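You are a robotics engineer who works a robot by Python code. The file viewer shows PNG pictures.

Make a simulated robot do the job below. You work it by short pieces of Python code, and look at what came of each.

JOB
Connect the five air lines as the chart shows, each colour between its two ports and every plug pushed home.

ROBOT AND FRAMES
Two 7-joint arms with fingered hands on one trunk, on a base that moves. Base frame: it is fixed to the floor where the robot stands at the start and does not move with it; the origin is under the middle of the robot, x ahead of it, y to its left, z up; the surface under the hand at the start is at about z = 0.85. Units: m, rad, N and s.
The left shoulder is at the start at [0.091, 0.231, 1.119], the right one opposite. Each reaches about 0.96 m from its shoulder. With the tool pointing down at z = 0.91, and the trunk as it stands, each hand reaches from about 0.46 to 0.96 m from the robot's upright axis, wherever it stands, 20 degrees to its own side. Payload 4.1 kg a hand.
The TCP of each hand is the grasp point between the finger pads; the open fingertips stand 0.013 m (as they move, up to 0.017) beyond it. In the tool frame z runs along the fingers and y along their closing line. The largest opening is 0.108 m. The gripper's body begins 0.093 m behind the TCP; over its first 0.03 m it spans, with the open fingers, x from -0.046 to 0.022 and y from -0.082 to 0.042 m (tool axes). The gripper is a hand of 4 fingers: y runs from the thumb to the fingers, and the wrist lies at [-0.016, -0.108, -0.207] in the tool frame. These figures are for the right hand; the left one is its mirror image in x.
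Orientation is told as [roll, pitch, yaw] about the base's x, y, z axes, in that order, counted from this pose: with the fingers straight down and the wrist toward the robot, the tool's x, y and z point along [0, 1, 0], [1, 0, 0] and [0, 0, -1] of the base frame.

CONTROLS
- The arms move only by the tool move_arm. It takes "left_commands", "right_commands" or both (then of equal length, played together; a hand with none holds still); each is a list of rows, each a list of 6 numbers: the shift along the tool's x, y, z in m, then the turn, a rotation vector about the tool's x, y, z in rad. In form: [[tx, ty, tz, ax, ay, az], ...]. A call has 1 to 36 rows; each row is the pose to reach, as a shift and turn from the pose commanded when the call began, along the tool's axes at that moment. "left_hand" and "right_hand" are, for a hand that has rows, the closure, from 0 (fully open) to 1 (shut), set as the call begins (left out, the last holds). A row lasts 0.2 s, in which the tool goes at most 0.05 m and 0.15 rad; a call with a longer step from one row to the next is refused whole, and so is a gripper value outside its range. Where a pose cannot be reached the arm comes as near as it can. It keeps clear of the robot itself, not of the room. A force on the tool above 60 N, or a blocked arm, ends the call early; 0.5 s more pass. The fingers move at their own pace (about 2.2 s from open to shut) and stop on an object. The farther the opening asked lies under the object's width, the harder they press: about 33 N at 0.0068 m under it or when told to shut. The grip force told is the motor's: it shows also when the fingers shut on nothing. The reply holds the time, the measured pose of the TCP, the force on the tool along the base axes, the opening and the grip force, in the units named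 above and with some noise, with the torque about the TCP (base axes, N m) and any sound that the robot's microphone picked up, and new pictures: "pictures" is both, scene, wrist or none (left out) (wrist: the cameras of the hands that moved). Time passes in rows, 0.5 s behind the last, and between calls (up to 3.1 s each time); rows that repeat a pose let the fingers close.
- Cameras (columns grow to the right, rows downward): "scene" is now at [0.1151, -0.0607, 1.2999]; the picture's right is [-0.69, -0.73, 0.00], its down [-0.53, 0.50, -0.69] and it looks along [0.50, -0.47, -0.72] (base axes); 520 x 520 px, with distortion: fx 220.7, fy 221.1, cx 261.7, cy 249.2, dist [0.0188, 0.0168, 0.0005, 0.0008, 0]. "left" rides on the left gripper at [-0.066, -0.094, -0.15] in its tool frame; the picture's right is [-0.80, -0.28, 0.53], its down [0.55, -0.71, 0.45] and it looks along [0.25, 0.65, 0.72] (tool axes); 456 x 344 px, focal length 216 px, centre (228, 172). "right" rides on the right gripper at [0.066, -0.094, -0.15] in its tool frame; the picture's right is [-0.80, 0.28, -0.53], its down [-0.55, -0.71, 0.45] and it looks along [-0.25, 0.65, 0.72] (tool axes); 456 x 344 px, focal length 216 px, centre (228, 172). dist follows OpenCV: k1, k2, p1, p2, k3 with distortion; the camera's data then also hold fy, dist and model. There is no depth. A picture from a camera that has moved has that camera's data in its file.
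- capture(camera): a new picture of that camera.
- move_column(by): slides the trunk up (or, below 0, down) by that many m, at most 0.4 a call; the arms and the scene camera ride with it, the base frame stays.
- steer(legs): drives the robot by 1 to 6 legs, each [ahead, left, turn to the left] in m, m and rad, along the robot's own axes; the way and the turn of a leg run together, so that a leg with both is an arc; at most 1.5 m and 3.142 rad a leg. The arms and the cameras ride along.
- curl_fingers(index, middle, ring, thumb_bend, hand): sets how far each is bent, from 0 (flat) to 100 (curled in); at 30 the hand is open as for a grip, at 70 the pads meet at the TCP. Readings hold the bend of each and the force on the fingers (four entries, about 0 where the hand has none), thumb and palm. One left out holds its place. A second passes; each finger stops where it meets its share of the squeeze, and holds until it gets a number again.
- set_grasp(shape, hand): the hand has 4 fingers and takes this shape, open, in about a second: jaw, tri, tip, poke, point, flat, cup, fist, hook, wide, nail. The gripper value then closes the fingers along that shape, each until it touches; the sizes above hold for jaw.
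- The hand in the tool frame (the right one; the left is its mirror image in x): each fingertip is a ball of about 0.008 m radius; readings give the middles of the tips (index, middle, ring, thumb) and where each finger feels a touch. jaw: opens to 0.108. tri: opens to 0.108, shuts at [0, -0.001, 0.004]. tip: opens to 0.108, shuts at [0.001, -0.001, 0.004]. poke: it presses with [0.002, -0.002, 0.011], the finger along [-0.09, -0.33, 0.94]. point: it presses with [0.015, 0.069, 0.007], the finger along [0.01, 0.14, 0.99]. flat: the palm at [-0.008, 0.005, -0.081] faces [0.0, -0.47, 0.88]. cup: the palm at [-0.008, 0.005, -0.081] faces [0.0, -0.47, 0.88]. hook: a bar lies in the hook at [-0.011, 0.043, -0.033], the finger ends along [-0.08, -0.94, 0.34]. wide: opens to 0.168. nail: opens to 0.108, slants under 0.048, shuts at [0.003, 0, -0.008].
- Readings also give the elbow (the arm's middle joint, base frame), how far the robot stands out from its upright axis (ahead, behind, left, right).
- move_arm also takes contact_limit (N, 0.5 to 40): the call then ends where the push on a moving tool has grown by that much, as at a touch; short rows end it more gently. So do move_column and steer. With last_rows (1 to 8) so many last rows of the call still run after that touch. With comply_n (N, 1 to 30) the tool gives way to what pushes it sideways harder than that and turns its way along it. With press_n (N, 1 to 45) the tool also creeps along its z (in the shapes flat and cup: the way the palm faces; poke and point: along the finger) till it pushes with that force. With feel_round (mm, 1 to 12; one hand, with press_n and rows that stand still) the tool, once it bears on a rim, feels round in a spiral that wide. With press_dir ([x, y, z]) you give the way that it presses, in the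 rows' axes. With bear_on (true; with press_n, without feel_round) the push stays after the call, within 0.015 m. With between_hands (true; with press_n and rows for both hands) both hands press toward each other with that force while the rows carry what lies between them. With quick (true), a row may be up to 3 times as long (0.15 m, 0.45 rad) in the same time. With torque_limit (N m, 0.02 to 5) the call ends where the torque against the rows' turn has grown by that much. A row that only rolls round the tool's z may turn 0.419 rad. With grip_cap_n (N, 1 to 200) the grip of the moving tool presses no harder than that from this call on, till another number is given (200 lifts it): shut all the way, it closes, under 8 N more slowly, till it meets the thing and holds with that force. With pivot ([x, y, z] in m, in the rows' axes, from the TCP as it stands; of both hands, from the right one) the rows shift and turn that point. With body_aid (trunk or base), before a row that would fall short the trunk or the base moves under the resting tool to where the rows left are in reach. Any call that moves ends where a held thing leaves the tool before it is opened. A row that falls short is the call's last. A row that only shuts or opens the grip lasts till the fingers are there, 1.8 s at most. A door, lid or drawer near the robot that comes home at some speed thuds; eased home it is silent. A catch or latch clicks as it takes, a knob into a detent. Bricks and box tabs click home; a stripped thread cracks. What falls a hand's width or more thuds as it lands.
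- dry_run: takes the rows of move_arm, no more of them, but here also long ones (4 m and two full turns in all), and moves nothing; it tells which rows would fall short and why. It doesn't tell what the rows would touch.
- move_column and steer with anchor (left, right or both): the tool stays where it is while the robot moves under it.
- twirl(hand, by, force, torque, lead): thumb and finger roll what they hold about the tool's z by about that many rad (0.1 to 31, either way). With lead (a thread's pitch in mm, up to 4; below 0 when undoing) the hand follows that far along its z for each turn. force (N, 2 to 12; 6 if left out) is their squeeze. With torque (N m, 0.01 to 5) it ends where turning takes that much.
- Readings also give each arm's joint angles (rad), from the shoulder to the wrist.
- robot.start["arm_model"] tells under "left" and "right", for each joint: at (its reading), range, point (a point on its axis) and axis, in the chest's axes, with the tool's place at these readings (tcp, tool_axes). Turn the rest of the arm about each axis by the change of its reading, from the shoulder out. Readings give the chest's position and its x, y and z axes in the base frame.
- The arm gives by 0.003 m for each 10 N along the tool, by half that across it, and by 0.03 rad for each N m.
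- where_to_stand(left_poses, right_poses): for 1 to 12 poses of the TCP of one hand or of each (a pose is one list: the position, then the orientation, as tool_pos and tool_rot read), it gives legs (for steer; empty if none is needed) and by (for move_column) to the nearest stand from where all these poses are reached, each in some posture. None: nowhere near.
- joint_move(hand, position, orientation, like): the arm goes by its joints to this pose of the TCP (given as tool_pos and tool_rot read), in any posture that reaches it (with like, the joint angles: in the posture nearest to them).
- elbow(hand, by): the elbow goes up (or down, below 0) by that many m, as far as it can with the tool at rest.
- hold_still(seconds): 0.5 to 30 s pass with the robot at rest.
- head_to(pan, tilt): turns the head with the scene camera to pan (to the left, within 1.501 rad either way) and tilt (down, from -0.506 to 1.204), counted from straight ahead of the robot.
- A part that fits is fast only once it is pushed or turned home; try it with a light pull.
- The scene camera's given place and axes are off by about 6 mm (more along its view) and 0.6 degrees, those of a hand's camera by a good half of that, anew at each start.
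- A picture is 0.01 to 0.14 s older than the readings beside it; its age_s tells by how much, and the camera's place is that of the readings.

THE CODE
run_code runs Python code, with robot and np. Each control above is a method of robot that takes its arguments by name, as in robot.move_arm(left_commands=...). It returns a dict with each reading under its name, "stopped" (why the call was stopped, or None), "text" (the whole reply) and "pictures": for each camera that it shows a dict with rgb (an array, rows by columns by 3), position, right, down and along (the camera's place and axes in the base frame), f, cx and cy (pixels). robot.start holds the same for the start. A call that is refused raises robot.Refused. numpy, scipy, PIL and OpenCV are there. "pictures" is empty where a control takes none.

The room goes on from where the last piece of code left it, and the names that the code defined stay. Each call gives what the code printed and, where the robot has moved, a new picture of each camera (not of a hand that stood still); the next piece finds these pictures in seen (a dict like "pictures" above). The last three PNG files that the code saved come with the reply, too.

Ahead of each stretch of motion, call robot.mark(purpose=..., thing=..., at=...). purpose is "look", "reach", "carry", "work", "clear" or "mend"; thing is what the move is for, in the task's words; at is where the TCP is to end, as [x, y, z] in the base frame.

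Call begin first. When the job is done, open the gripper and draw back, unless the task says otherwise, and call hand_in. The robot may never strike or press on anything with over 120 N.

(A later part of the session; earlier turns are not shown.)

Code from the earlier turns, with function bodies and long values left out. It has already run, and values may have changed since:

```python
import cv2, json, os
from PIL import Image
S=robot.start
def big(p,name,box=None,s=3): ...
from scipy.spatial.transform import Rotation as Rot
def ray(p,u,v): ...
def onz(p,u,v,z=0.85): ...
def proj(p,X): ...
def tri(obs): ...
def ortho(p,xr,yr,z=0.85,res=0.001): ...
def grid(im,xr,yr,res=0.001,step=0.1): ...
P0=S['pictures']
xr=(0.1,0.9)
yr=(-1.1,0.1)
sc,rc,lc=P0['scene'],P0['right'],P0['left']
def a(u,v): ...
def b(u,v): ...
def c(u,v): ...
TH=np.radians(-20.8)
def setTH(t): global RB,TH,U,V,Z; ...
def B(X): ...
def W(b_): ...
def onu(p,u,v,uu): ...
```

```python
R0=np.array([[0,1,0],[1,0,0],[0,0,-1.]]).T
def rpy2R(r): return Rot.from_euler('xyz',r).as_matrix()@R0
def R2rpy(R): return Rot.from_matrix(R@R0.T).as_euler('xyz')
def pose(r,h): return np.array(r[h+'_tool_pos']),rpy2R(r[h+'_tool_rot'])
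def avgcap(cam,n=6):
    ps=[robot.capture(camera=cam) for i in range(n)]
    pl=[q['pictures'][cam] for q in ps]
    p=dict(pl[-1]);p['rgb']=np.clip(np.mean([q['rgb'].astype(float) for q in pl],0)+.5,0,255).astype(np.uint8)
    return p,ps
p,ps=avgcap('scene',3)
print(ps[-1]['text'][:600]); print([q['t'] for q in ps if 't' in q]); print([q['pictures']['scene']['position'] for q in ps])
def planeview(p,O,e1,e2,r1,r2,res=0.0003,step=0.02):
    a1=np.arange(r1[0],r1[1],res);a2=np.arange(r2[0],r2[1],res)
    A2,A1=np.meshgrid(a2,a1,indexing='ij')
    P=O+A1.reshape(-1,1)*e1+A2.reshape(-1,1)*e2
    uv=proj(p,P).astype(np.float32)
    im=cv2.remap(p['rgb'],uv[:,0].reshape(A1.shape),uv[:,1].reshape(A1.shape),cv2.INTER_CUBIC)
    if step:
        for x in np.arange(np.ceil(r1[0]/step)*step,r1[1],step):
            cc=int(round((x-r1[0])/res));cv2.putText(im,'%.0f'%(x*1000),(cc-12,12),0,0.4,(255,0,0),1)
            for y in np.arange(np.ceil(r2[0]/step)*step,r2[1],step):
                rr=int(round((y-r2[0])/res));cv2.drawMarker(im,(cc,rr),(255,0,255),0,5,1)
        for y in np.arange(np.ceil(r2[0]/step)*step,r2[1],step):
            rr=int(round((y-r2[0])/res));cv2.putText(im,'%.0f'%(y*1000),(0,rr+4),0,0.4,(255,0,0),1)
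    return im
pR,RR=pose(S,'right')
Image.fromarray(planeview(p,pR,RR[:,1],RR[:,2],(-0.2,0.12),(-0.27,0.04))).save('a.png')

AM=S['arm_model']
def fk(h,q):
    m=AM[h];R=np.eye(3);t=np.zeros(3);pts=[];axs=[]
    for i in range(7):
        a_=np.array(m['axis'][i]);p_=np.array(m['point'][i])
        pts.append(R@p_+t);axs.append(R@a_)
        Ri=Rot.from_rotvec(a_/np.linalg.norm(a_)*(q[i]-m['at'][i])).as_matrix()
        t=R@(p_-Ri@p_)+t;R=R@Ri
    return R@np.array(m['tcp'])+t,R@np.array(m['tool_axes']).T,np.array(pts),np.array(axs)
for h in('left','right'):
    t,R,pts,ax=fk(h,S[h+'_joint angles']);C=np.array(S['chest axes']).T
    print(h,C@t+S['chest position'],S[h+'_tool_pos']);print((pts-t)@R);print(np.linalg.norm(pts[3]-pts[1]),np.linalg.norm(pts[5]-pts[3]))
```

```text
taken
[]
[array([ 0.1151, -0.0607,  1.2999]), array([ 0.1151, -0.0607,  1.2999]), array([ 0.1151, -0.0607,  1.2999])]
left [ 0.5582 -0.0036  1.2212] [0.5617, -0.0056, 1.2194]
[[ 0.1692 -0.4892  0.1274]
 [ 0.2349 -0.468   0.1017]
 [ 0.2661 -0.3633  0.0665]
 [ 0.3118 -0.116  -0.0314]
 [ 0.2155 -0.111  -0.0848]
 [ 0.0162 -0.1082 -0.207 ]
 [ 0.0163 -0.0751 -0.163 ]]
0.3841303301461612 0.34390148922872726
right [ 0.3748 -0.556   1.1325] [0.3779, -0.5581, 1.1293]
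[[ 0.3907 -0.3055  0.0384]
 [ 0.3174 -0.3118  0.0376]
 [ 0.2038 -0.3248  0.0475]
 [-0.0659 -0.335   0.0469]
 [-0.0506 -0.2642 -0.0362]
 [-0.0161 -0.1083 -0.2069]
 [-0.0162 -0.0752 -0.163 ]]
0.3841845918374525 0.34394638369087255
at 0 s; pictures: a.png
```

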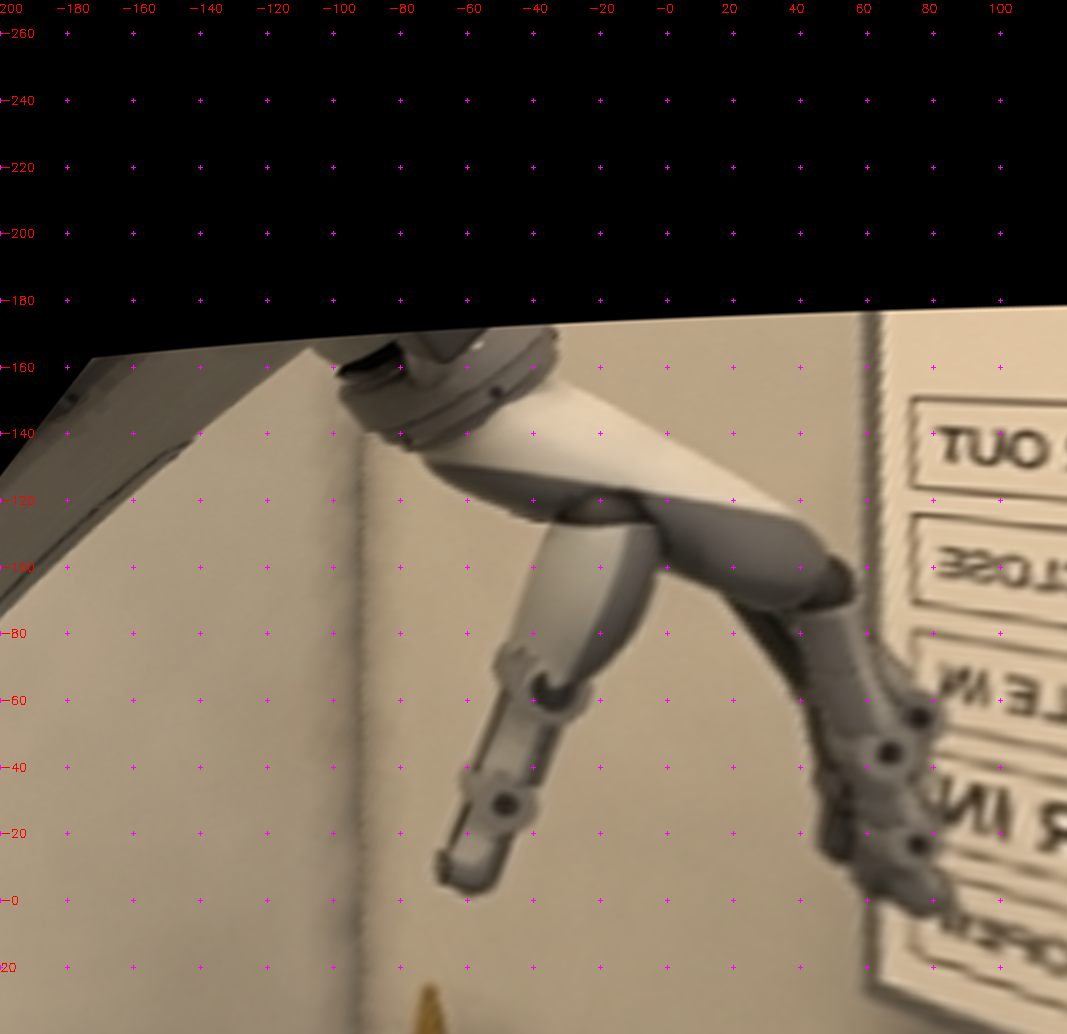

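```python
from scipy.optimize import least_squares
def rodr(a_,t):
    K=np.array([[0,-a_[2],a_[1]],[a_[2],0,-a_[0]],[-a_[1],a_[0],0]]);return np.eye(3)+np.sin(t)*K+(1-np.cos(t))*K@K
AMn={h:dict(ax=np.array(AM[h]['axis'])/np.linalg.norm(AM[h]['axis'],axis=1)[:,None],pt=np.array(AM[h]['point']),at=np.array(AM[h]['at']),rg=np.array(AM[h]['range']),tcp=np.array(AM[h]['tcp']),TA=Rot.from_matrix(np.array(AM[h]['tool_axes']).T).as_matrix()) for h in AM}
def fk(h,q):
    m=AMn[h];R=np.eye(3);t=np.zeros(3);pts=np.zeros((7,3));axs=np.zeros((7,3))
    for i in range(7):
        p_=m['pt'][i];pts[i]=R@p_+t;axs[i]=R@m['ax'][i]
        Ri=rodr(m['ax'][i],q[i]-m['at'][i]);t=R@(p_-Ri@p_)+t;R=R@Ri
    return R@m['tcp']+t,R@m['TA'],pts,axs
def ik(h,p,R,q0,it=60,center=0.15):
    m=AMn[h];q=np.array(q0,float);lo,hi=m['rg'].T;mid=(lo+hi)/2;half=(hi-lo)/2
    for k in range(it):
        t,Rc,pts,axs=fk(h,q)
        e=np.r_[p-t,0.3*Rot.from_matrix(R@Rc.T).as_rotvec()]
        J=np.vstack([np.cross(axs,t-pts).T,0.3*axs.T])
        Jp=J.T@np.linalg.inv(J@J.T+1e-4*np.eye(6))
        dq=Jp@e
        if k<it-10: dq+=(np.eye(7)-Jp@J)@(-center*((q-mid)/half)**5*3)
        n=np.abs(dq).max()
        if n>0.3:dq*=0.3/n
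        q=np.clip(q+dq,lo,hi)
    t,Rc,pts,axs=fk(h,q)
    err=np.linalg.norm(np.r_[p-t,0.3*Rot.from_matrix(R@Rc.T).as_rotvec()])
    return q,err,float(np.min(np.minimum(q-lo,hi-q))),pts
def graspR(h,a_,tilt,lean=0.):
    # a_: plug direction (towards the pin), on the ring finger side; tilt: fingers point towards the pin; lean: roll about the plug axis, wrist goes toward the finger side
    a_=np.array(a_,float);a_/=np.linalg.norm(a_)
    d=-Z-(-Z@a_)*a_;d/=np.linalg.norm(d)
    s=-1 if h=='right' else 1
    y=np.cross(d,s*a_)
    d2=np.cos(lean)*d-np.sin(lean)*y
    z=np.cos(tilt)*d2+np.sin(tilt)*a_
    x=s*(np.cos(tilt)*a_-np.sin(tilt)*d2)
    return np.stack([x,np.cross(z,x),z],1)
t30=np.radians(30)
TL={'gL':((0.591,-0.027,.86),V,t30),'rL':((0.53,0.223,.86),V,t30),'yL':((0.428,-0.126,.86),V,t30),'kL':((0.366,0.064,.86),V,t30),'bL':((0.765,0.0,.86),V,0.2),
 'D':((0.64,-0.381,.897),U,t30),'A':((0.64,-0.265,.897),U,t30),'EJ':((0.64,-0.1,.897),U,t30),'OUT':((0.64,0.02,.897),U,0.2)}
TR={'gR':((0.6,-0.627,.86),-V,t30),'rR':((0.541,-0.383,.86),-V,t30),'yR':((0.429,-0.736,.86),-V,t30),'kR':((0.342,-0.549,.86),-V,t30),'bR':((0.79,-0.6,.86),-V,0.2),
 'OPEN':((0.64,-0.5,.897),U,t30),'NOZ':((0.64,-0.642,.897),U,t30),'C':((0.64,-0.343,.897),U,t30),'P':((0.64,-0.227,.897),U,0.2)}
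def evalstand(ur,vr,hd,dz):
    Cp=W((ur,vr,1.092+dz));Cr=Rot.from_euler('z',TH+hd).as_matrix();out=[]
    for h,T in(('left',TL),('right',TR)):
        for n,(p_,a_,tl) in T.items():
            q,err,mg,pts=ik(h,Cr.T@(W(p_)-Cp),Cr.T@graspR(h,a_,tl),S[h+'_joint angles'] if h=='right' else [0.6,1.0,-1.0,1.8,-1.5,-1.3,-0.4],80)
            out.append((n,round(err,3),round(mg,2),q.round(2),B(Cr@pts[3]+Cp).round(2)))
    return out
for st in [(0,-0.15,0,0.15)]:
    for o in evalstand(*st):print(o)
for st in [(0,0,0,0.1),(0,-0.15,0,0.0),(0,-0.15,0,0.1),(0,-0.15,0,0.2),(0,-0.15,0,0.3),(-0.05,-0.15,0,0.1),(-0.05,-0.15,0,0.2),(0,-0.2,0,0.2),(-0.05,-0.2,0,0.15)]:
    print(st,[(o[0],o[1],o[2]) for o in evalstand(*st) if o[2]<0.3 or o[1]>0.002])
```

```text
('gL', np.float64(0.0), 0.32, array([ 0.36, -0.09, -0.54,  1.68, -0.64, -1.68,  0.3 ]), array([0.23, 0.03, 0.89]))
('rL', np.float64(0.0), 0.45, array([ 0.1 ,  0.16, -0.14,  2.07, -0.37, -1.53, -0.07]), array([0.14, 0.15, 0.87]))
('yL', np.float64(0.0), 0.11, array([ 0.  , -0.29, -0.86,  1.83, -1.01, -1.76,  0.33]), array([ 0.09, -0.04,  0.88]))
('kL', np.float64(0.0), 0.2, array([-0.29, -0.07, -0.65,  2.32, -0.9 , -1.59,  0.03]), array([-0.02,  0.04,  0.87]))
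('bL', np.float64(0.0), 0.64, array([ 0.81,  0.34, -0.75,  1.33,  0.21, -1.37,  0.77]), array([0.38, 0.16, 1.01]))
('D', np.float64(0.0), 0.55, array([ 1.13,  0.14, -1.3 ,  1.43,  0.65, -0.83, -0.09]), array([0.43, 0.05, 1.09]))
('A', np.float64(0.0), 0.76, array([ 0.93,  0.36, -1.12,  1.71,  0.65, -0.94, -0.27]), array([0.4 , 0.15, 1.04]))
('EJ', np.float64(0.0), 0.58, array([ 0.75,  0.68, -0.94,  1.94,  0.83, -0.93, -0.51]), array([0.34, 0.28, 1.04]))
('OUT', np.float64(0.0), 0.73, array([ 0.83,  0.89, -0.86,  1.79,  1.48, -1.03, -0.79]), array([0.34, 0.34, 1.11]))
('gR', np.float64(0.0), 0.61, array([ 0.48,  1.18, -0.95,  1.91,  0.25, -1.23,  0.91]), array([ 0.21, -0.72,  1.11]))
('rR', np.float64(0.0), 0.26, array([ 1.02,  0.89, -1.64,  2.18,  0.33, -1.74,  1.5 ]), array([ 0.37, -0.61,  1.14]))
('yR', np.float64(0.0), 0.38, array([-0.36,  1.03, -0.09,  2.13,  0.16, -1.1 ,  0.46]), array([-0.01, -0.71,  1.05]))
('kR', np.float64(0.0), 0.01, array([-0.41,  0.45, -0.28,  2.5 , -0.35, -1.49,  0.17]), array([-0.06, -0.54,  0.91]))
('bR', np.float64(0.0), 1.09, array([ 0.82,  0.85, -0.86,  1.19,  0.69, -0.92,  0.53]), array([ 0.34, -0.62,  1.1 ]))
('OPEN', np.float64(0.0), 0.71, array([ 0.42,  1.06, -0.43,  1.81,  1.53, -0.97, -1.31]), array([ 0.22, -0.7 ,  1.08]))
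('NOZ', np.float64(0.0), 0.78, array([ 0.38,  1.05, -0.16,  1.47,  1.71, -1.23, -1.7 ]), array([ 0.21, -0.71,  1.08]))
('C', np.float64(0.0), 0.54, array([ 0.65,  0.98, -0.84,  1.97,  1.15, -0.79, -0.79]), array([ 0.29, -0.67,  1.09]))
('P', np.float64(0.0), 0.73, array([ 0.93,  0.77, -1.  ,  1.78,  1.36, -0.97, -0.6 ]), array([ 0.38, -0.59,  1.11]))
(0, 0, 0, 0.1) [('gL', np.float64(0.0), 0.14), ('rL', np.float64(0.0), 0.29), ('yL', np.float64(0.037), 0.0), ('kL', np.float64(0.0), 0.07), ('D', np.float64(0.0), 0.19), ('rR', np.float64(0.0), 0.25), ('kR', np.float64(0.0), 0.07)]
(0, -0.15, 0, 0.0) [('gL', np.float64(0.0), 0.12), ('rL', np.float64(0.0), 0.19), ('yL', np.float64(0.031), 0.0), ('kL', np.float64(0.002), 0.0), ('gR', np.float64(0.0), 0.06), ('rR', np.float64(0.118), 0.0), ('yR', np.float64(0.0), 0.17), ('kR', np.float64(0.216), 0.0), ('bR', np.float64(0.188), 0.0), ('P', np.float64(0.179), 0.0)]
(0, -0.15, 0, 0.1) [('gL', np.float64(0.0), 0.25), ('yL', np.float64(0.0), 0.05), ('kL', np.float64(0.0), 0.11), ('rR', np.float64(0.218), 0.0), ('yR', np.float64(0.0), 0.29), ('kR', np.float64(0.048), 0.0), ('bR', np.float64(0.29), 0.0)]
(0, -0.15, 0, 0.2) [('yL', np.float64(0.0), 0.18), ('rR', np.float64(0.0), 0.28), ('kR', np.float64(0.0), 0.15)]
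(0, -0.15, 0, 0.3) [('yL', np.float64(0.0), 0.28)]
(-0.05, -0.15, 0, 0.1) [('gL', np.float64(0.0), 0.29), ('yL', np.float64(0.0), 0.08), ('kL', np.float64(0.0), 0.21), ('rR', np.float64(0.238), 0.0), ('kR', np.float64(0.019), 0.0), ('bR', np.float64(0.358), 0.0)]
(-0.05, -0.15, 0, 0.2) [('yL', np.float64(0.0), 0.2), ('kR', np.float64(0.0), 0.22)]
(0, -0.2, 0, 0.2) [('yL', np.float64(0.0), 0.24), ('kL', np.float64(0.0), 0.24), ('rR', np.float64(0.0), 0.21), ('kR', np.float64(0.0), 0.15)]
(-0.05, -0.2, 0, 0.15) [('yL', np.float64(0.0), 0.19), ('kL', np.float64(0.0), 0.23), ('rR', np.float64(0.334), 0.0), ('kR', np.float64(0.0), 0.12), ('bR', np.float64(0.408), 0.0)]
at 0 s; pictures: none, as the robot has not moved
```

```python
V0={k:avgcap(k,8)[0] for k in('scene','left','right')}
robot.mark(purpose='look',thing='floor beside the bench',at=S['right_tool_pos'])
r=robot.head_to(pan=-1.45,tilt=0.8)
p=r['pictures']['scene'];big(p,'a.png',None,2)
Vs1=p
print(r['text'])
```

```text
t: 1.5
left_tool_pos: [0.5616, -0.0055, 1.2195]
left_tool_rot: [0.002, 0.002, -0.002]
left_wrist_force: [0.3, -0.6, -0.3]
left_wrist_torque: [-0.04, -0.01, -0.01]
left_width: 0.1078
left_grip_force: 0.0
left_shape: jaw
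left_bend: [30.0, 30.0, 30.0, 30.0]
left_finger forces: [0.0, 0.1, 0.1, 0.0, 0.1, 0.2]
left_fingertips: [[-0.0091, 0.0613, 0.0037], [0.01, 0.0617, 0.0038], [0.0277, 0.0618, -0.0002], [0.0067, -0.0603, 0.0022]]
left_joint angles: [1.801, 0.658, -0.803, 1.908, 1.379, -2.014, 1.518]
left_elbow: [0.4458, 0.3063, 1.2522]
right_tool_pos: [0.3777, -0.5579, 1.129]
right_tool_rot: [0.001, 0.001, -0.001]
right_wrist_force: [-0.3, -0.1, -0.7]
right_wrist_torque: [0.02, 0.01, 0.01]
right_width: 0.1077
right_grip_force: 0.0
right_shape: jaw
right_bend: [30.0, 30.0, 30.0, 30.0]
right_finger forces: [0.1, 0.1, 0.0, 0.1, 0.1, 0.0]
right_fingertips: [[0.0088, 0.0607, 0.0045], [-0.0092, 0.0619, 0.0045], [-0.0281, 0.0615, -0.0001], [-0.0069, -0.061, 0.0016]]
right_joint angles: [-0.293, 1.47, 1.15, 2.14, 1.695, -1.763, 0.44]
right_elbow: [0.0384, -0.6213, 1.0853]
trunk travel left (down, up): [-0.6, 0.34]
robot x, y, heading: [-0.0019, -0.0003, -0.002]
stands out: [0.644, 0.289, 0.376, 0.693]
chest position: [0.0025, -0.002, 1.0922]
chest axes: [[1.0, 0.0, -0.0028], [0.0, 1.0, 0.0021], [0.0028, -0.0021, 1.0]]
head pan, tilt: [-1.45, 0.798]
at 1 s; pictures: scene, a.png
```

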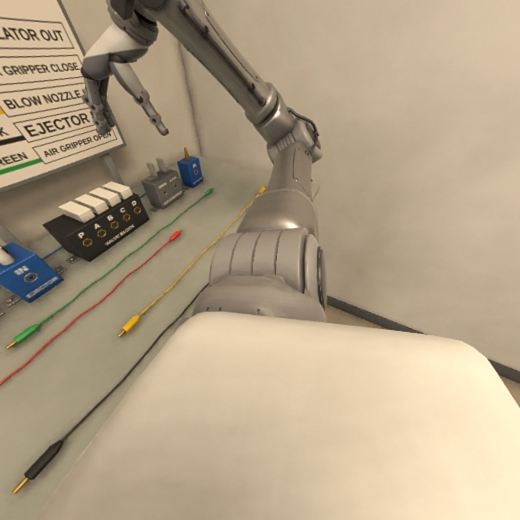

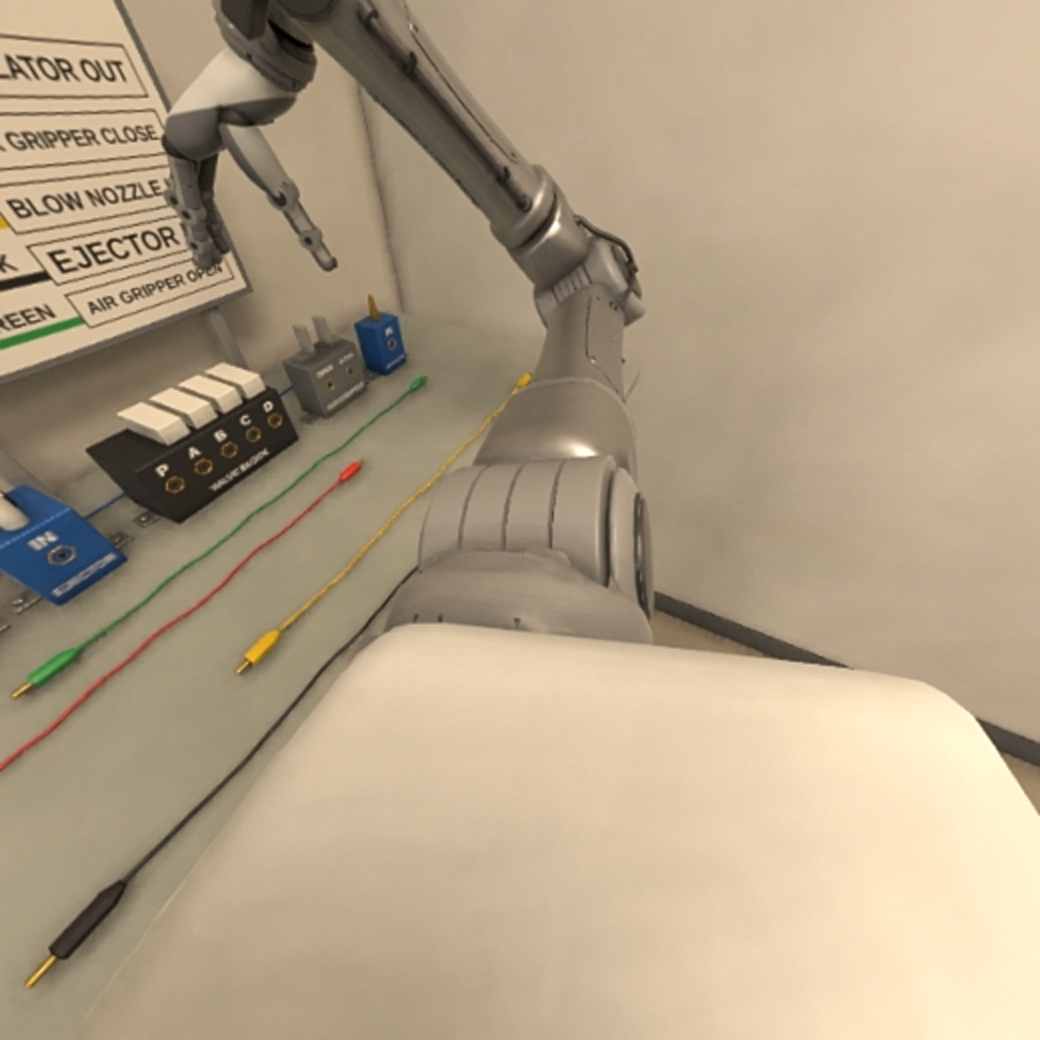

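```python
print('wall',B(onz(Vs1,655/2,612/2,0)),B(onz(Vs1,1030/2,762/2,0)))
robot.mark(purpose='reach',thing='green line plugs',at=W((0.6,-0.627,0.86)).tolist())
r=robot.set_grasp(shape='tip',hand='right')
r=robot.set_grasp(shape='tip',hand='left')
print(r['text'])
p,_=avgcap('scene',6)
pR,RR=pose(r,'right')
Image.fromarray(planeview(p,pR,RR[:,1],RR[:,2],(-0.2,0.12),(-0.27,0.04))).save('a.png')
p,_=avgcap('right',4);big(p,'b.png',None,2)
```

```text
wall [ 0.0521 -0.9209  0.    ] [-0.8727 -0.9579  0.    ]
t: 3.3
left_tool_pos: [0.5615, -0.0055, 1.2196]
left_tool_rot: [0.002, 0.002, -0.002]
left_wrist_force: [0.1, -1.2, -1.1]
left_wrist_torque: [-0.02, 0.0, 0.03]
left_width: 0.1004
left_grip_force: 0.0
left_shape: tip
left_bend: [31.0, 90.0, 93.0, 31.0]
left_finger forces: [0.0, 0.0, 0.0, 0.0, 0.1, 0.0]
left_fingertips: [[-0.0003, 0.0617, 0.0035], [0.0106, -0.003, -0.0455], [0.027, -0.0078, -0.0571], [0.0067, -0.0603, 0.0022]]
left_joint angles: [1.801, 0.658, -0.803, 1.908, 1.379, -2.014, 1.518]
left_elbow: [0.4458, 0.3063, 1.2522]
right_tool_pos: [0.3777, -0.5579, 1.129]
right_tool_rot: [0.001, 0.001, -0.001]
right_wrist_force: [-0.7, -0.5, 0.2]
right_wrist_torque: [0.03, 0.0, -0.02]
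right_width: 0.1037
right_grip_force: 0.0
right_shape: tip
right_bend: [31.0, 93.0, 95.0, 31.0]
right_finger forces: [0.0, 0.0, 0.1, 0.0, 0.0, 0.0]
right_fingertips: [[0.0001, 0.0574, 0.0044], [-0.0103, -0.0043, -0.0506], [-0.0273, -0.0085, -0.0596], [-0.0069, -0.061, 0.0016]]
right_joint angles: [-0.293, 1.47, 1.15, 2.14, 1.695, -1.763, 0.44]
right_elbow: [0.0384, -0.6213, 1.0853]
trunk travel left (down, up): [-0.6, 0.34]
robot x, y, heading: [-0.0019, -0.0003, -0.002]
stands out: [0.633, 0.289, 0.376, 0.693]
chest position: [0.0025, -0.002, 1.0922]
chest axes: [[1.0, 0.0, -0.0028], [0.0, 1.0, 0.0021], [0.0028, -0.0021, 1.0]]
head pan, tilt: [-1.45, 0.798]
at 12 s; pictures: scene, right, left, a.png, b.png
```

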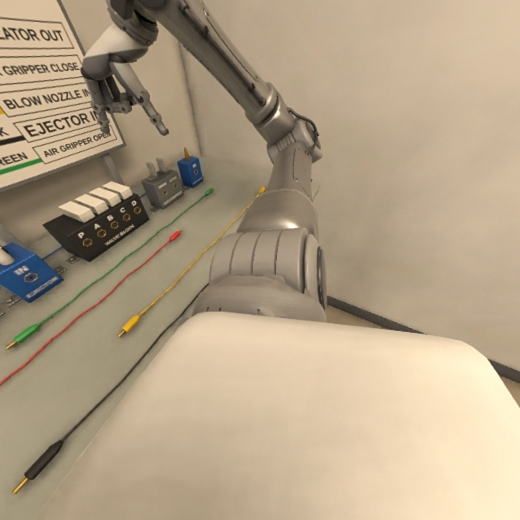

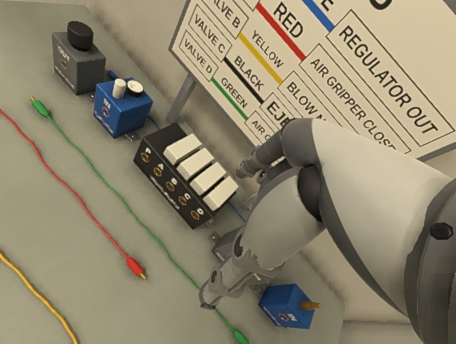

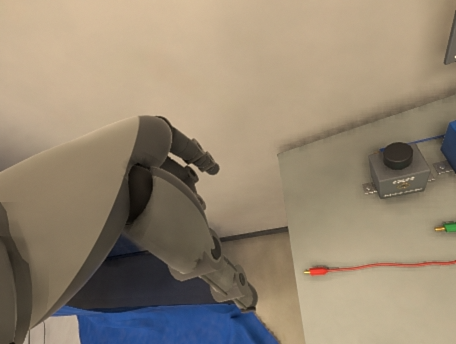

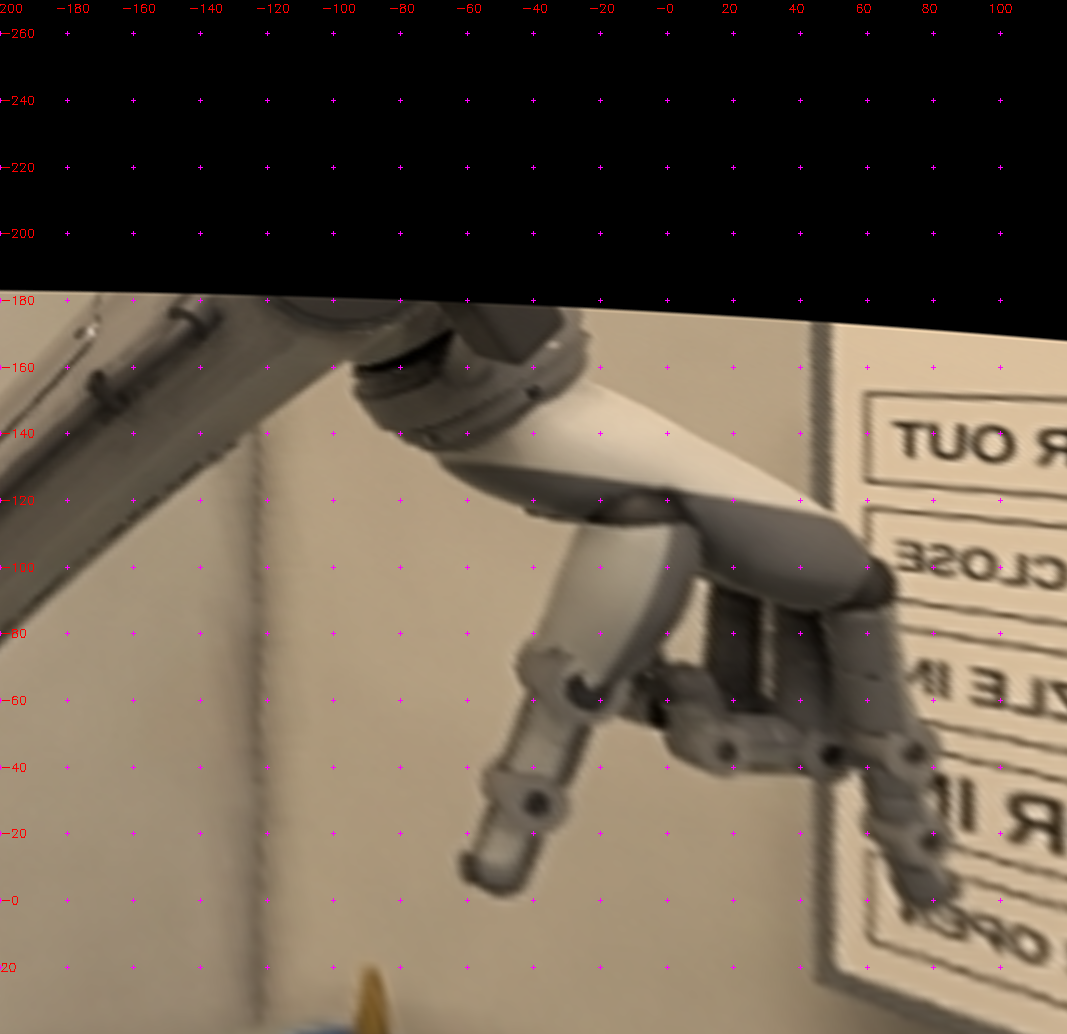

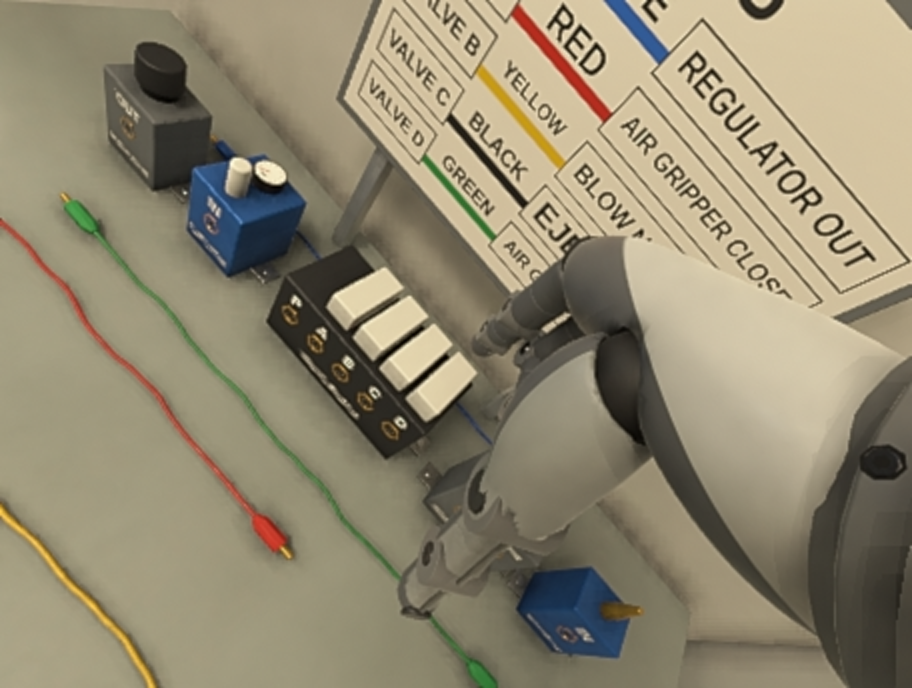

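```python
robot.mark(purpose='reach',thing='stand at the bench for the air lines',at=r['right_tool_pos'])
r=robot.move_column(by=0.23,anchor='both')
def brief(r,hs=('left','right')):
    print('t',r['t'],'stopped',r['stopped'])
    for h in hs:
        p_,R_=pose(r,h)
        print(h,'B',B(p_),'rpy',r[h+'_tool_rot'],'F(uvz)',B(r[h+'_wrist_force']).round(1),'w',r[h+'_width'],'gf',r[h+'_grip_force'],'q',r[h+'_joint angles'],'elbow',B(r[h+'_elbow']).round(2))
brief(r);print(r['stands out'],r['chest position'])
if r['stopped'] is None:
    r=robot.steer(legs=[[-0.072,-0.17,float(TH)]],anchor='both')
    brief(r);print(r['text'])
```

```text
t 16.9 stopped None
left B [0.5277 0.194  1.2193] rpy [0.002, 0.002, -0.002] F(uvz) [-0.4 -0.3 -0.1] w 0.1003 gf 0.1 q [1.435, 0.644, -1.068, 2.217, 1.011, -1.862, 1.705] elbow [0.31 0.48 1.34]
right B [ 0.5516 -0.3874  1.1291] rpy [0.001, 0.001, -0.001] F(uvz) [-0.1  0.3  1.1] w 0.1037 gf 0.0 q [-0.438, 1.056, 0.77, 2.363, 1.244, -1.473, 0.298] elbow [ 0.18 -0.55  1.17]
[0.633, 0.289, 0.409, 0.655] [0.0025, -0.0028, 1.3208]
t 21.8 stopped None
left B [0.5269 0.1955 1.2192] rpy [-0.001, 0.002, -0.002] F(uvz) [ 0.5  0.5 -0.5] w 0.1003 gf 0.0 q [0.974, 1.546, -0.789, 2.34, 1.1, -1.485, 1.433] elbow [0.18 0.42 1.38]
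right B [ 0.5521 -0.3859  1.1307] rpy [-0.001, 0.001, 0.001] F(uvz) [ 0.4 -0.1  0.3] w 0.1037 gf 0.1 q [0.709, 0.918, -0.522, 2.279, 0.888, -1.566, 0.761] elbow [ 0.27 -0.68  1.18]
t: 21.8
left_tool_pos: [0.562, -0.0044, 1.2192]
left_tool_rot: [-0.001, 0.002, -0.002]
left_wrist_force: [0.6, 0.3, -0.5]
left_wrist_torque: [0.0, 0.0, -0.02]
left_width: 0.1003
left_grip_force: 0.0
left_shape: tip
left_bend: [31.0, 93.0, 95.0, 31.0]
left_finger forces: [0.0, 0.0, 0.1, 0.0, 0.0, 0.1]
left_fingertips: [[-0.0003, 0.0617, 0.0035], [0.0102, -0.0039, -0.0511], [0.0275, -0.0083, -0.0603], [0.0067, -0.0603, 0.0022]]
left_joint angles: [0.974, 1.546, -0.789, 2.34, 1.1, -1.485, 1.433]
left_elbow: [0.3159, 0.3271, 1.3803]
right_tool_pos: [0.3791, -0.5568, 1.1307]
right_tool_rot: [-0.001, 0.001, 0.001]
right_wrist_force: [0.3, -0.2, 0.3]
right_wrist_torque: [0.01, 0.03, 0.01]
right_width: 0.1037
right_grip_force: 0.1
right_shape: tip
right_bend: [31.0, 93.0, 95.0, 31.0]
right_finger forces: [0.1, 0.1, 0.0, 0.0, 0.1, 0.0]
right_fingertips: [[0.0001, 0.0574, 0.0044], [-0.0103, -0.0043, -0.0506], [-0.0273, -0.0085, -0.0596], [-0.0069, -0.061, 0.0016]]
right_joint angles: [0.709, 0.918, -0.522, 2.279, 0.888, -1.566, 0.761]
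right_elbow: [0.0143, -0.7354, 1.175]
trunk travel left (down, up): [-0.831, 0.109]
robot x, y, heading: [-0.0999, -0.1511, -0.363]
stands out: [0.658, 0.289, 0.667, 0.584]
chest position: [-0.0975, -0.1539, 1.3244]
chest axes: [[0.9351, -0.3544, -0.0036], [0.3544, 0.9351, -0.0006], [0.0036, -0.0007, 1.0]]
head pan, tilt: [-1.45, 0.798]
at 22 s; pictures: scene
```

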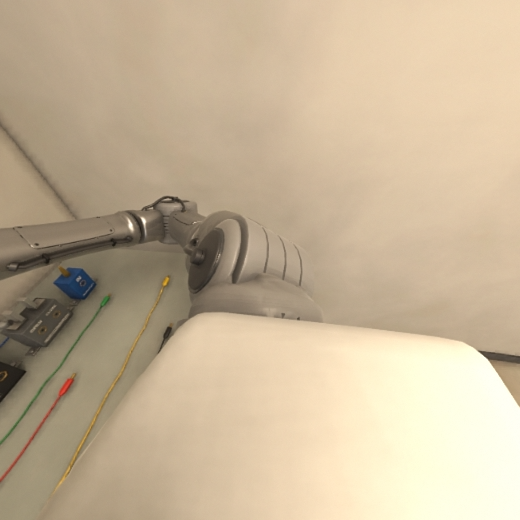

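```python
robot.mark(purpose='look',thing='ports and air lines',at=r['right_tool_pos'])
r=robot.head_to(pan=-0.15,tilt=0.9)
V1={k:avgcap(k,6)[0] for k in('scene','left','right')}
big(V1['scene'],'a.png',(60,60,460,460),3)
for k in V1: print({kk:vv for kk,vv in V1[k].items() if kk!='rgb'})
```

```text
{'position': array([ 0.0196, -0.2103,  1.5235]), 'right': array([-0.4887, -0.8725,  0.001 ]), 'down': array([-0.6855,  0.3832, -0.6191]), 'along': array([ 0.5397, -0.3032, -0.7853]), 'f': 220.7, 'cx': 261.7, 'cy': 249.2, 'fy': 221.1, 'dist': array([0.0188, 0.0168, 0.0005, 0.0008, 0.    ]), 'model': 'radial', 'age_s': 0.016}
{'position': array([ 0.4682, -0.0688,  1.3695]), 'right': array([-0.2838, -0.7992, -0.5298]), 'down': array([-0.7065,  0.5478, -0.4481]), 'along': array([ 0.6484,  0.2472, -0.7201]), 'f': 215.5, 'cx': 228.0, 'cy': 172.0, 'age_s': 0.034}
{'position': array([ 0.2848, -0.4924,  1.2797]), 'right': array([ 0.2868, -0.7982,  0.5298]), 'down': array([-0.7057, -0.55  , -0.4465]), 'along': array([ 0.6478, -0.2458, -0.7211]), 'f': 215.5, 'cx': 228.0, 'cy': 172.0, 'age_s': 0.022}
at 40 s; pictures: scene, a.png
```

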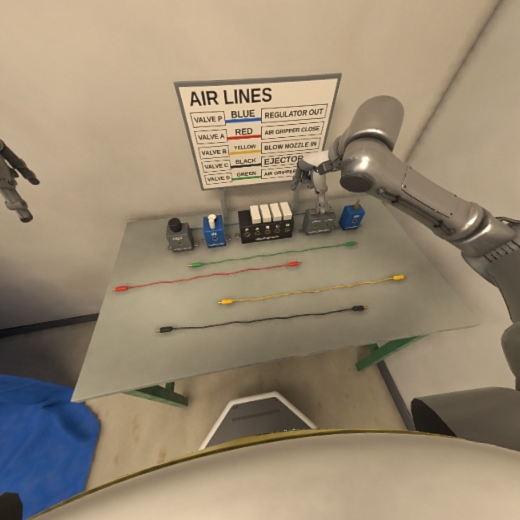

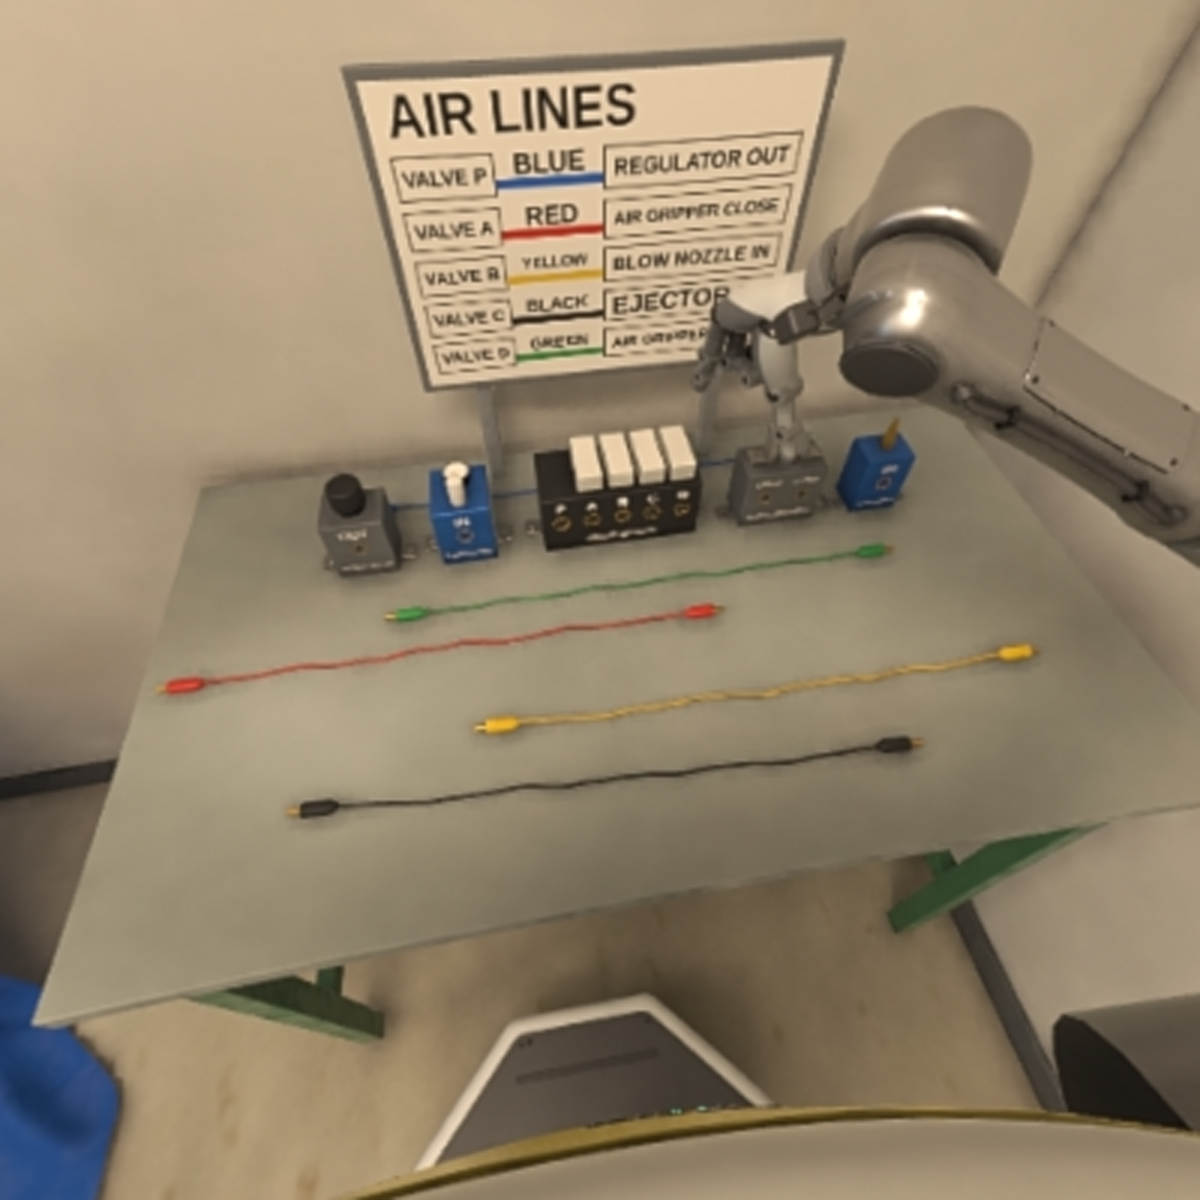

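```python
from scipy.spatial.transform import Slerp
from scipy.interpolate import CubicSpline, PchipInterpolator
LAST=r
MOUNT={}
CMD={h:pose(r,h) for h in('left','right')}
def path(h,wps,n=None,vmax=0.04,wmax=0.12,ease=True):
    p0,Rs=CMD[h]
    Ps=[p0]+[np.array(w[0],float) for w in wps];Rl=[Rs]+[w[1] for w in wps]
    d=[max(np.linalg.norm(Ps[i+1]-Ps[i])/vmax,Rot.from_matrix(Rl[i].T@Rl[i+1]).magnitude()/wmax,1e-3) for i in range(len(wps))]
    s=np.r_[0,np.cumsum(d)]
    fp=PchipInterpolator(s,np.array(Ps)) if len(wps)>1 else (lambda x:Ps[0]+np.outer(np.atleast_1d(x)/s[-1],Ps[1]-Ps[0]))
    sl=Slerp(s,Rot.from_matrix(np.array(Rl)))
    def gen(n):
        x=np.arange(1,n+1)/n
        if ease: x=0.6*x+0.4*(0.5-0.5*np.cos(np.pi*x))
        x=np.clip(x*s[-1],0,s[-1])
        return list(zip(np.array(fp(x)).reshape(-1,3),sl(x).as_matrix()))
    if n is not None: return gen(n)
    n=max(1,int(np.ceil(s[-1])))
    while True:
        g=gen(n);pp=[(p0,Rs)]+g
        if all(np.linalg.norm(pp[i+1][0]-pp[i][0])<min(0.048,vmax*1.2) and Rot.from_matrix(pp[i][1].T@pp[i+1][1]).magnitude()<min(0.145,wmax*1.2) for i in range(n)): return g
        n+=1
def torows(h,g):
    p0,Rs=CMD[h]
    return [list(map(float,np.r_[Rs.T@(p_-p0),Rot.from_matrix(Rs.T@R_).as_rotvec()])) for p_,R_ in g]
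def plan(L=None,R=None,n=None,**k):
    G={h:w for h,w in(('left',L),('right',R)) if w is not None}
    if n is None: n=max(len(path(h,w,**k)) for h,w in G.items())
    return {h:path(h,w,n=n,**k) for h,w in G.items()}
def dry(G):
    a_={h+'_commands':torows(h,g) for h,g in G.items()}
    return robot.dry_run(**a_)['text']
def run(G,lh=None,rh=None,hold=0,**k):
    global LAST
    a_={h+'_commands':torows(h,g+[g[-1]]*hold) for h,g in G.items()}
    if lh is not None:a_['left_hand']=lh
    if rh is not None:a_['right_hand']=rh
    r=robot.move_arm(**a_,**k);LAST=r
    for h,g in G.items():
        pm,Rm=pose(r,h)
        if r['stopped'] is None and not any(x in k for x in('press_n','comply_n')) and np.linalg.norm(pm-g[-1][0])<0.006: CMD[h]=g[-1]
        else: CMD[h]=(pm,Rm)
    return r
def mark(pu,th,at): robot.mark(purpose=pu,thing=th,at=[float(x) for x in at])
T25=np.radians(25)
sc=V1['scene']
def a(u,v): return (sc,60+(u+.5)/3-.5,60+(v+.5)/3-.5)
print(B(onz(*a(405,614),0.858)),B(onz(*a(872,551),0.858)))
G=plan(L=[(W((0.565,-0.02,0.97)),graspR('left',V,T25))],R=[(W((0.57,-0.615,0.97)),graspR('right',-V,T25))])
print(len(G['left']),dry(G))
```

```text
[ 0.5783 -0.0159  0.858 ] [ 0.5901 -0.6143  0.858 ]
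9 every row is in reach
left fingertips at the last pose, as now bent (base frame): [[0.578, -0.239, 0.969], [0.512, -0.229, 1.022], [0.513, -0.217, 1.037], [0.466, -0.191, 0.973]]
right fingertips at the last pose, as now bent (base frame): [[0.366, -0.799, 0.966], [0.313, -0.764, 1.021], [0.305, -0.773, 1.036], [0.253, -0.762, 0.971]]
at 42 s; pictures: scene
```

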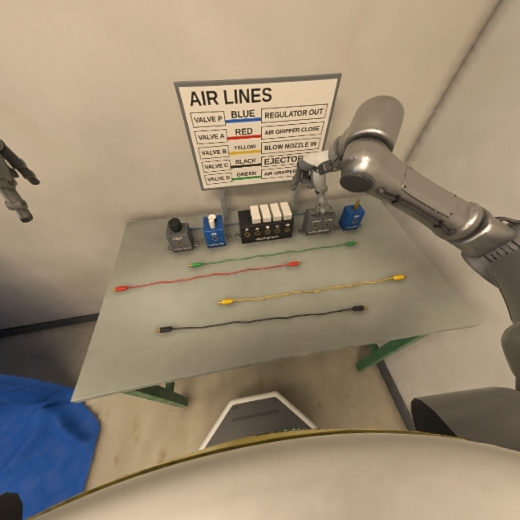

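```python
mark('reach','green line plugs',G['right'][-1][0])
r=run(G,lh=0.66,rh=0.66);brief(r)
VIEWS={}
def look(cam,name=None,n=5):
    p,ps=avgcap(cam,n)
    pl=[q['pictures'][cam] for q in ps]
    p['sd']=np.std([q['position'] for q in pl],0)
    for k in('position','right','down','along'): p[k]=np.mean([q[k] for q in pl],0)
    p['cam']=cam
    if name: VIEWS[name]=p
    return p
for k in V0: V0[k]['cam']=k;VIEWS['0'+k[0]]=V0[k]
for k in V1: V1[k]['cam']=k;VIEWS['1'+k[0]]=V1[k]
pl=look('left','2l');pr=look('right','2r')
print(pl['sd'],pr['sd'],r['left_fingertips'],r['right_fingertips'])
big(pl,'a.png');big(pr,'b.png')
```

```text
t 45.9 stopped None
left B [ 0.5642 -0.0215  0.9714] rpy [0.435, -0.003, -0.36] F(uvz) [-0.   0.9  0. ] w 0.0362 gf 0.1 q [1.019, 0.716, -1.414, 2.019, 0.414, -1.766, 1.372] elbow [0.36 0.24 1.19]
right B [ 0.5686 -0.6165  0.9696] rpy [-0.434, -0.002, -0.361] F(uvz) [0.1 1.  0.1] w 0.0382 gf 0.1 q [0.38, 1.033, -0.66, 1.988, 0.286, -1.377, 0.731] elbow [ 0.17 -0.73  1.14]
[0. 0. 0.] [0. 0. 0.] [[-0.0004, 0.0259, 0.0053], [0.0102, -0.0039, -0.0511], [0.0274, -0.0084, -0.0592], [0.0024, -0.0266, 0.0031]] [[0.0003, 0.026, 0.0038], [-0.0103, -0.0043, -0.0506], [-0.0271, -0.0072, -0.0598], [-0.0018, -0.0262, 0.0027]]
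at 46 s; pictures: scene, right, left, a.png, b.png
```

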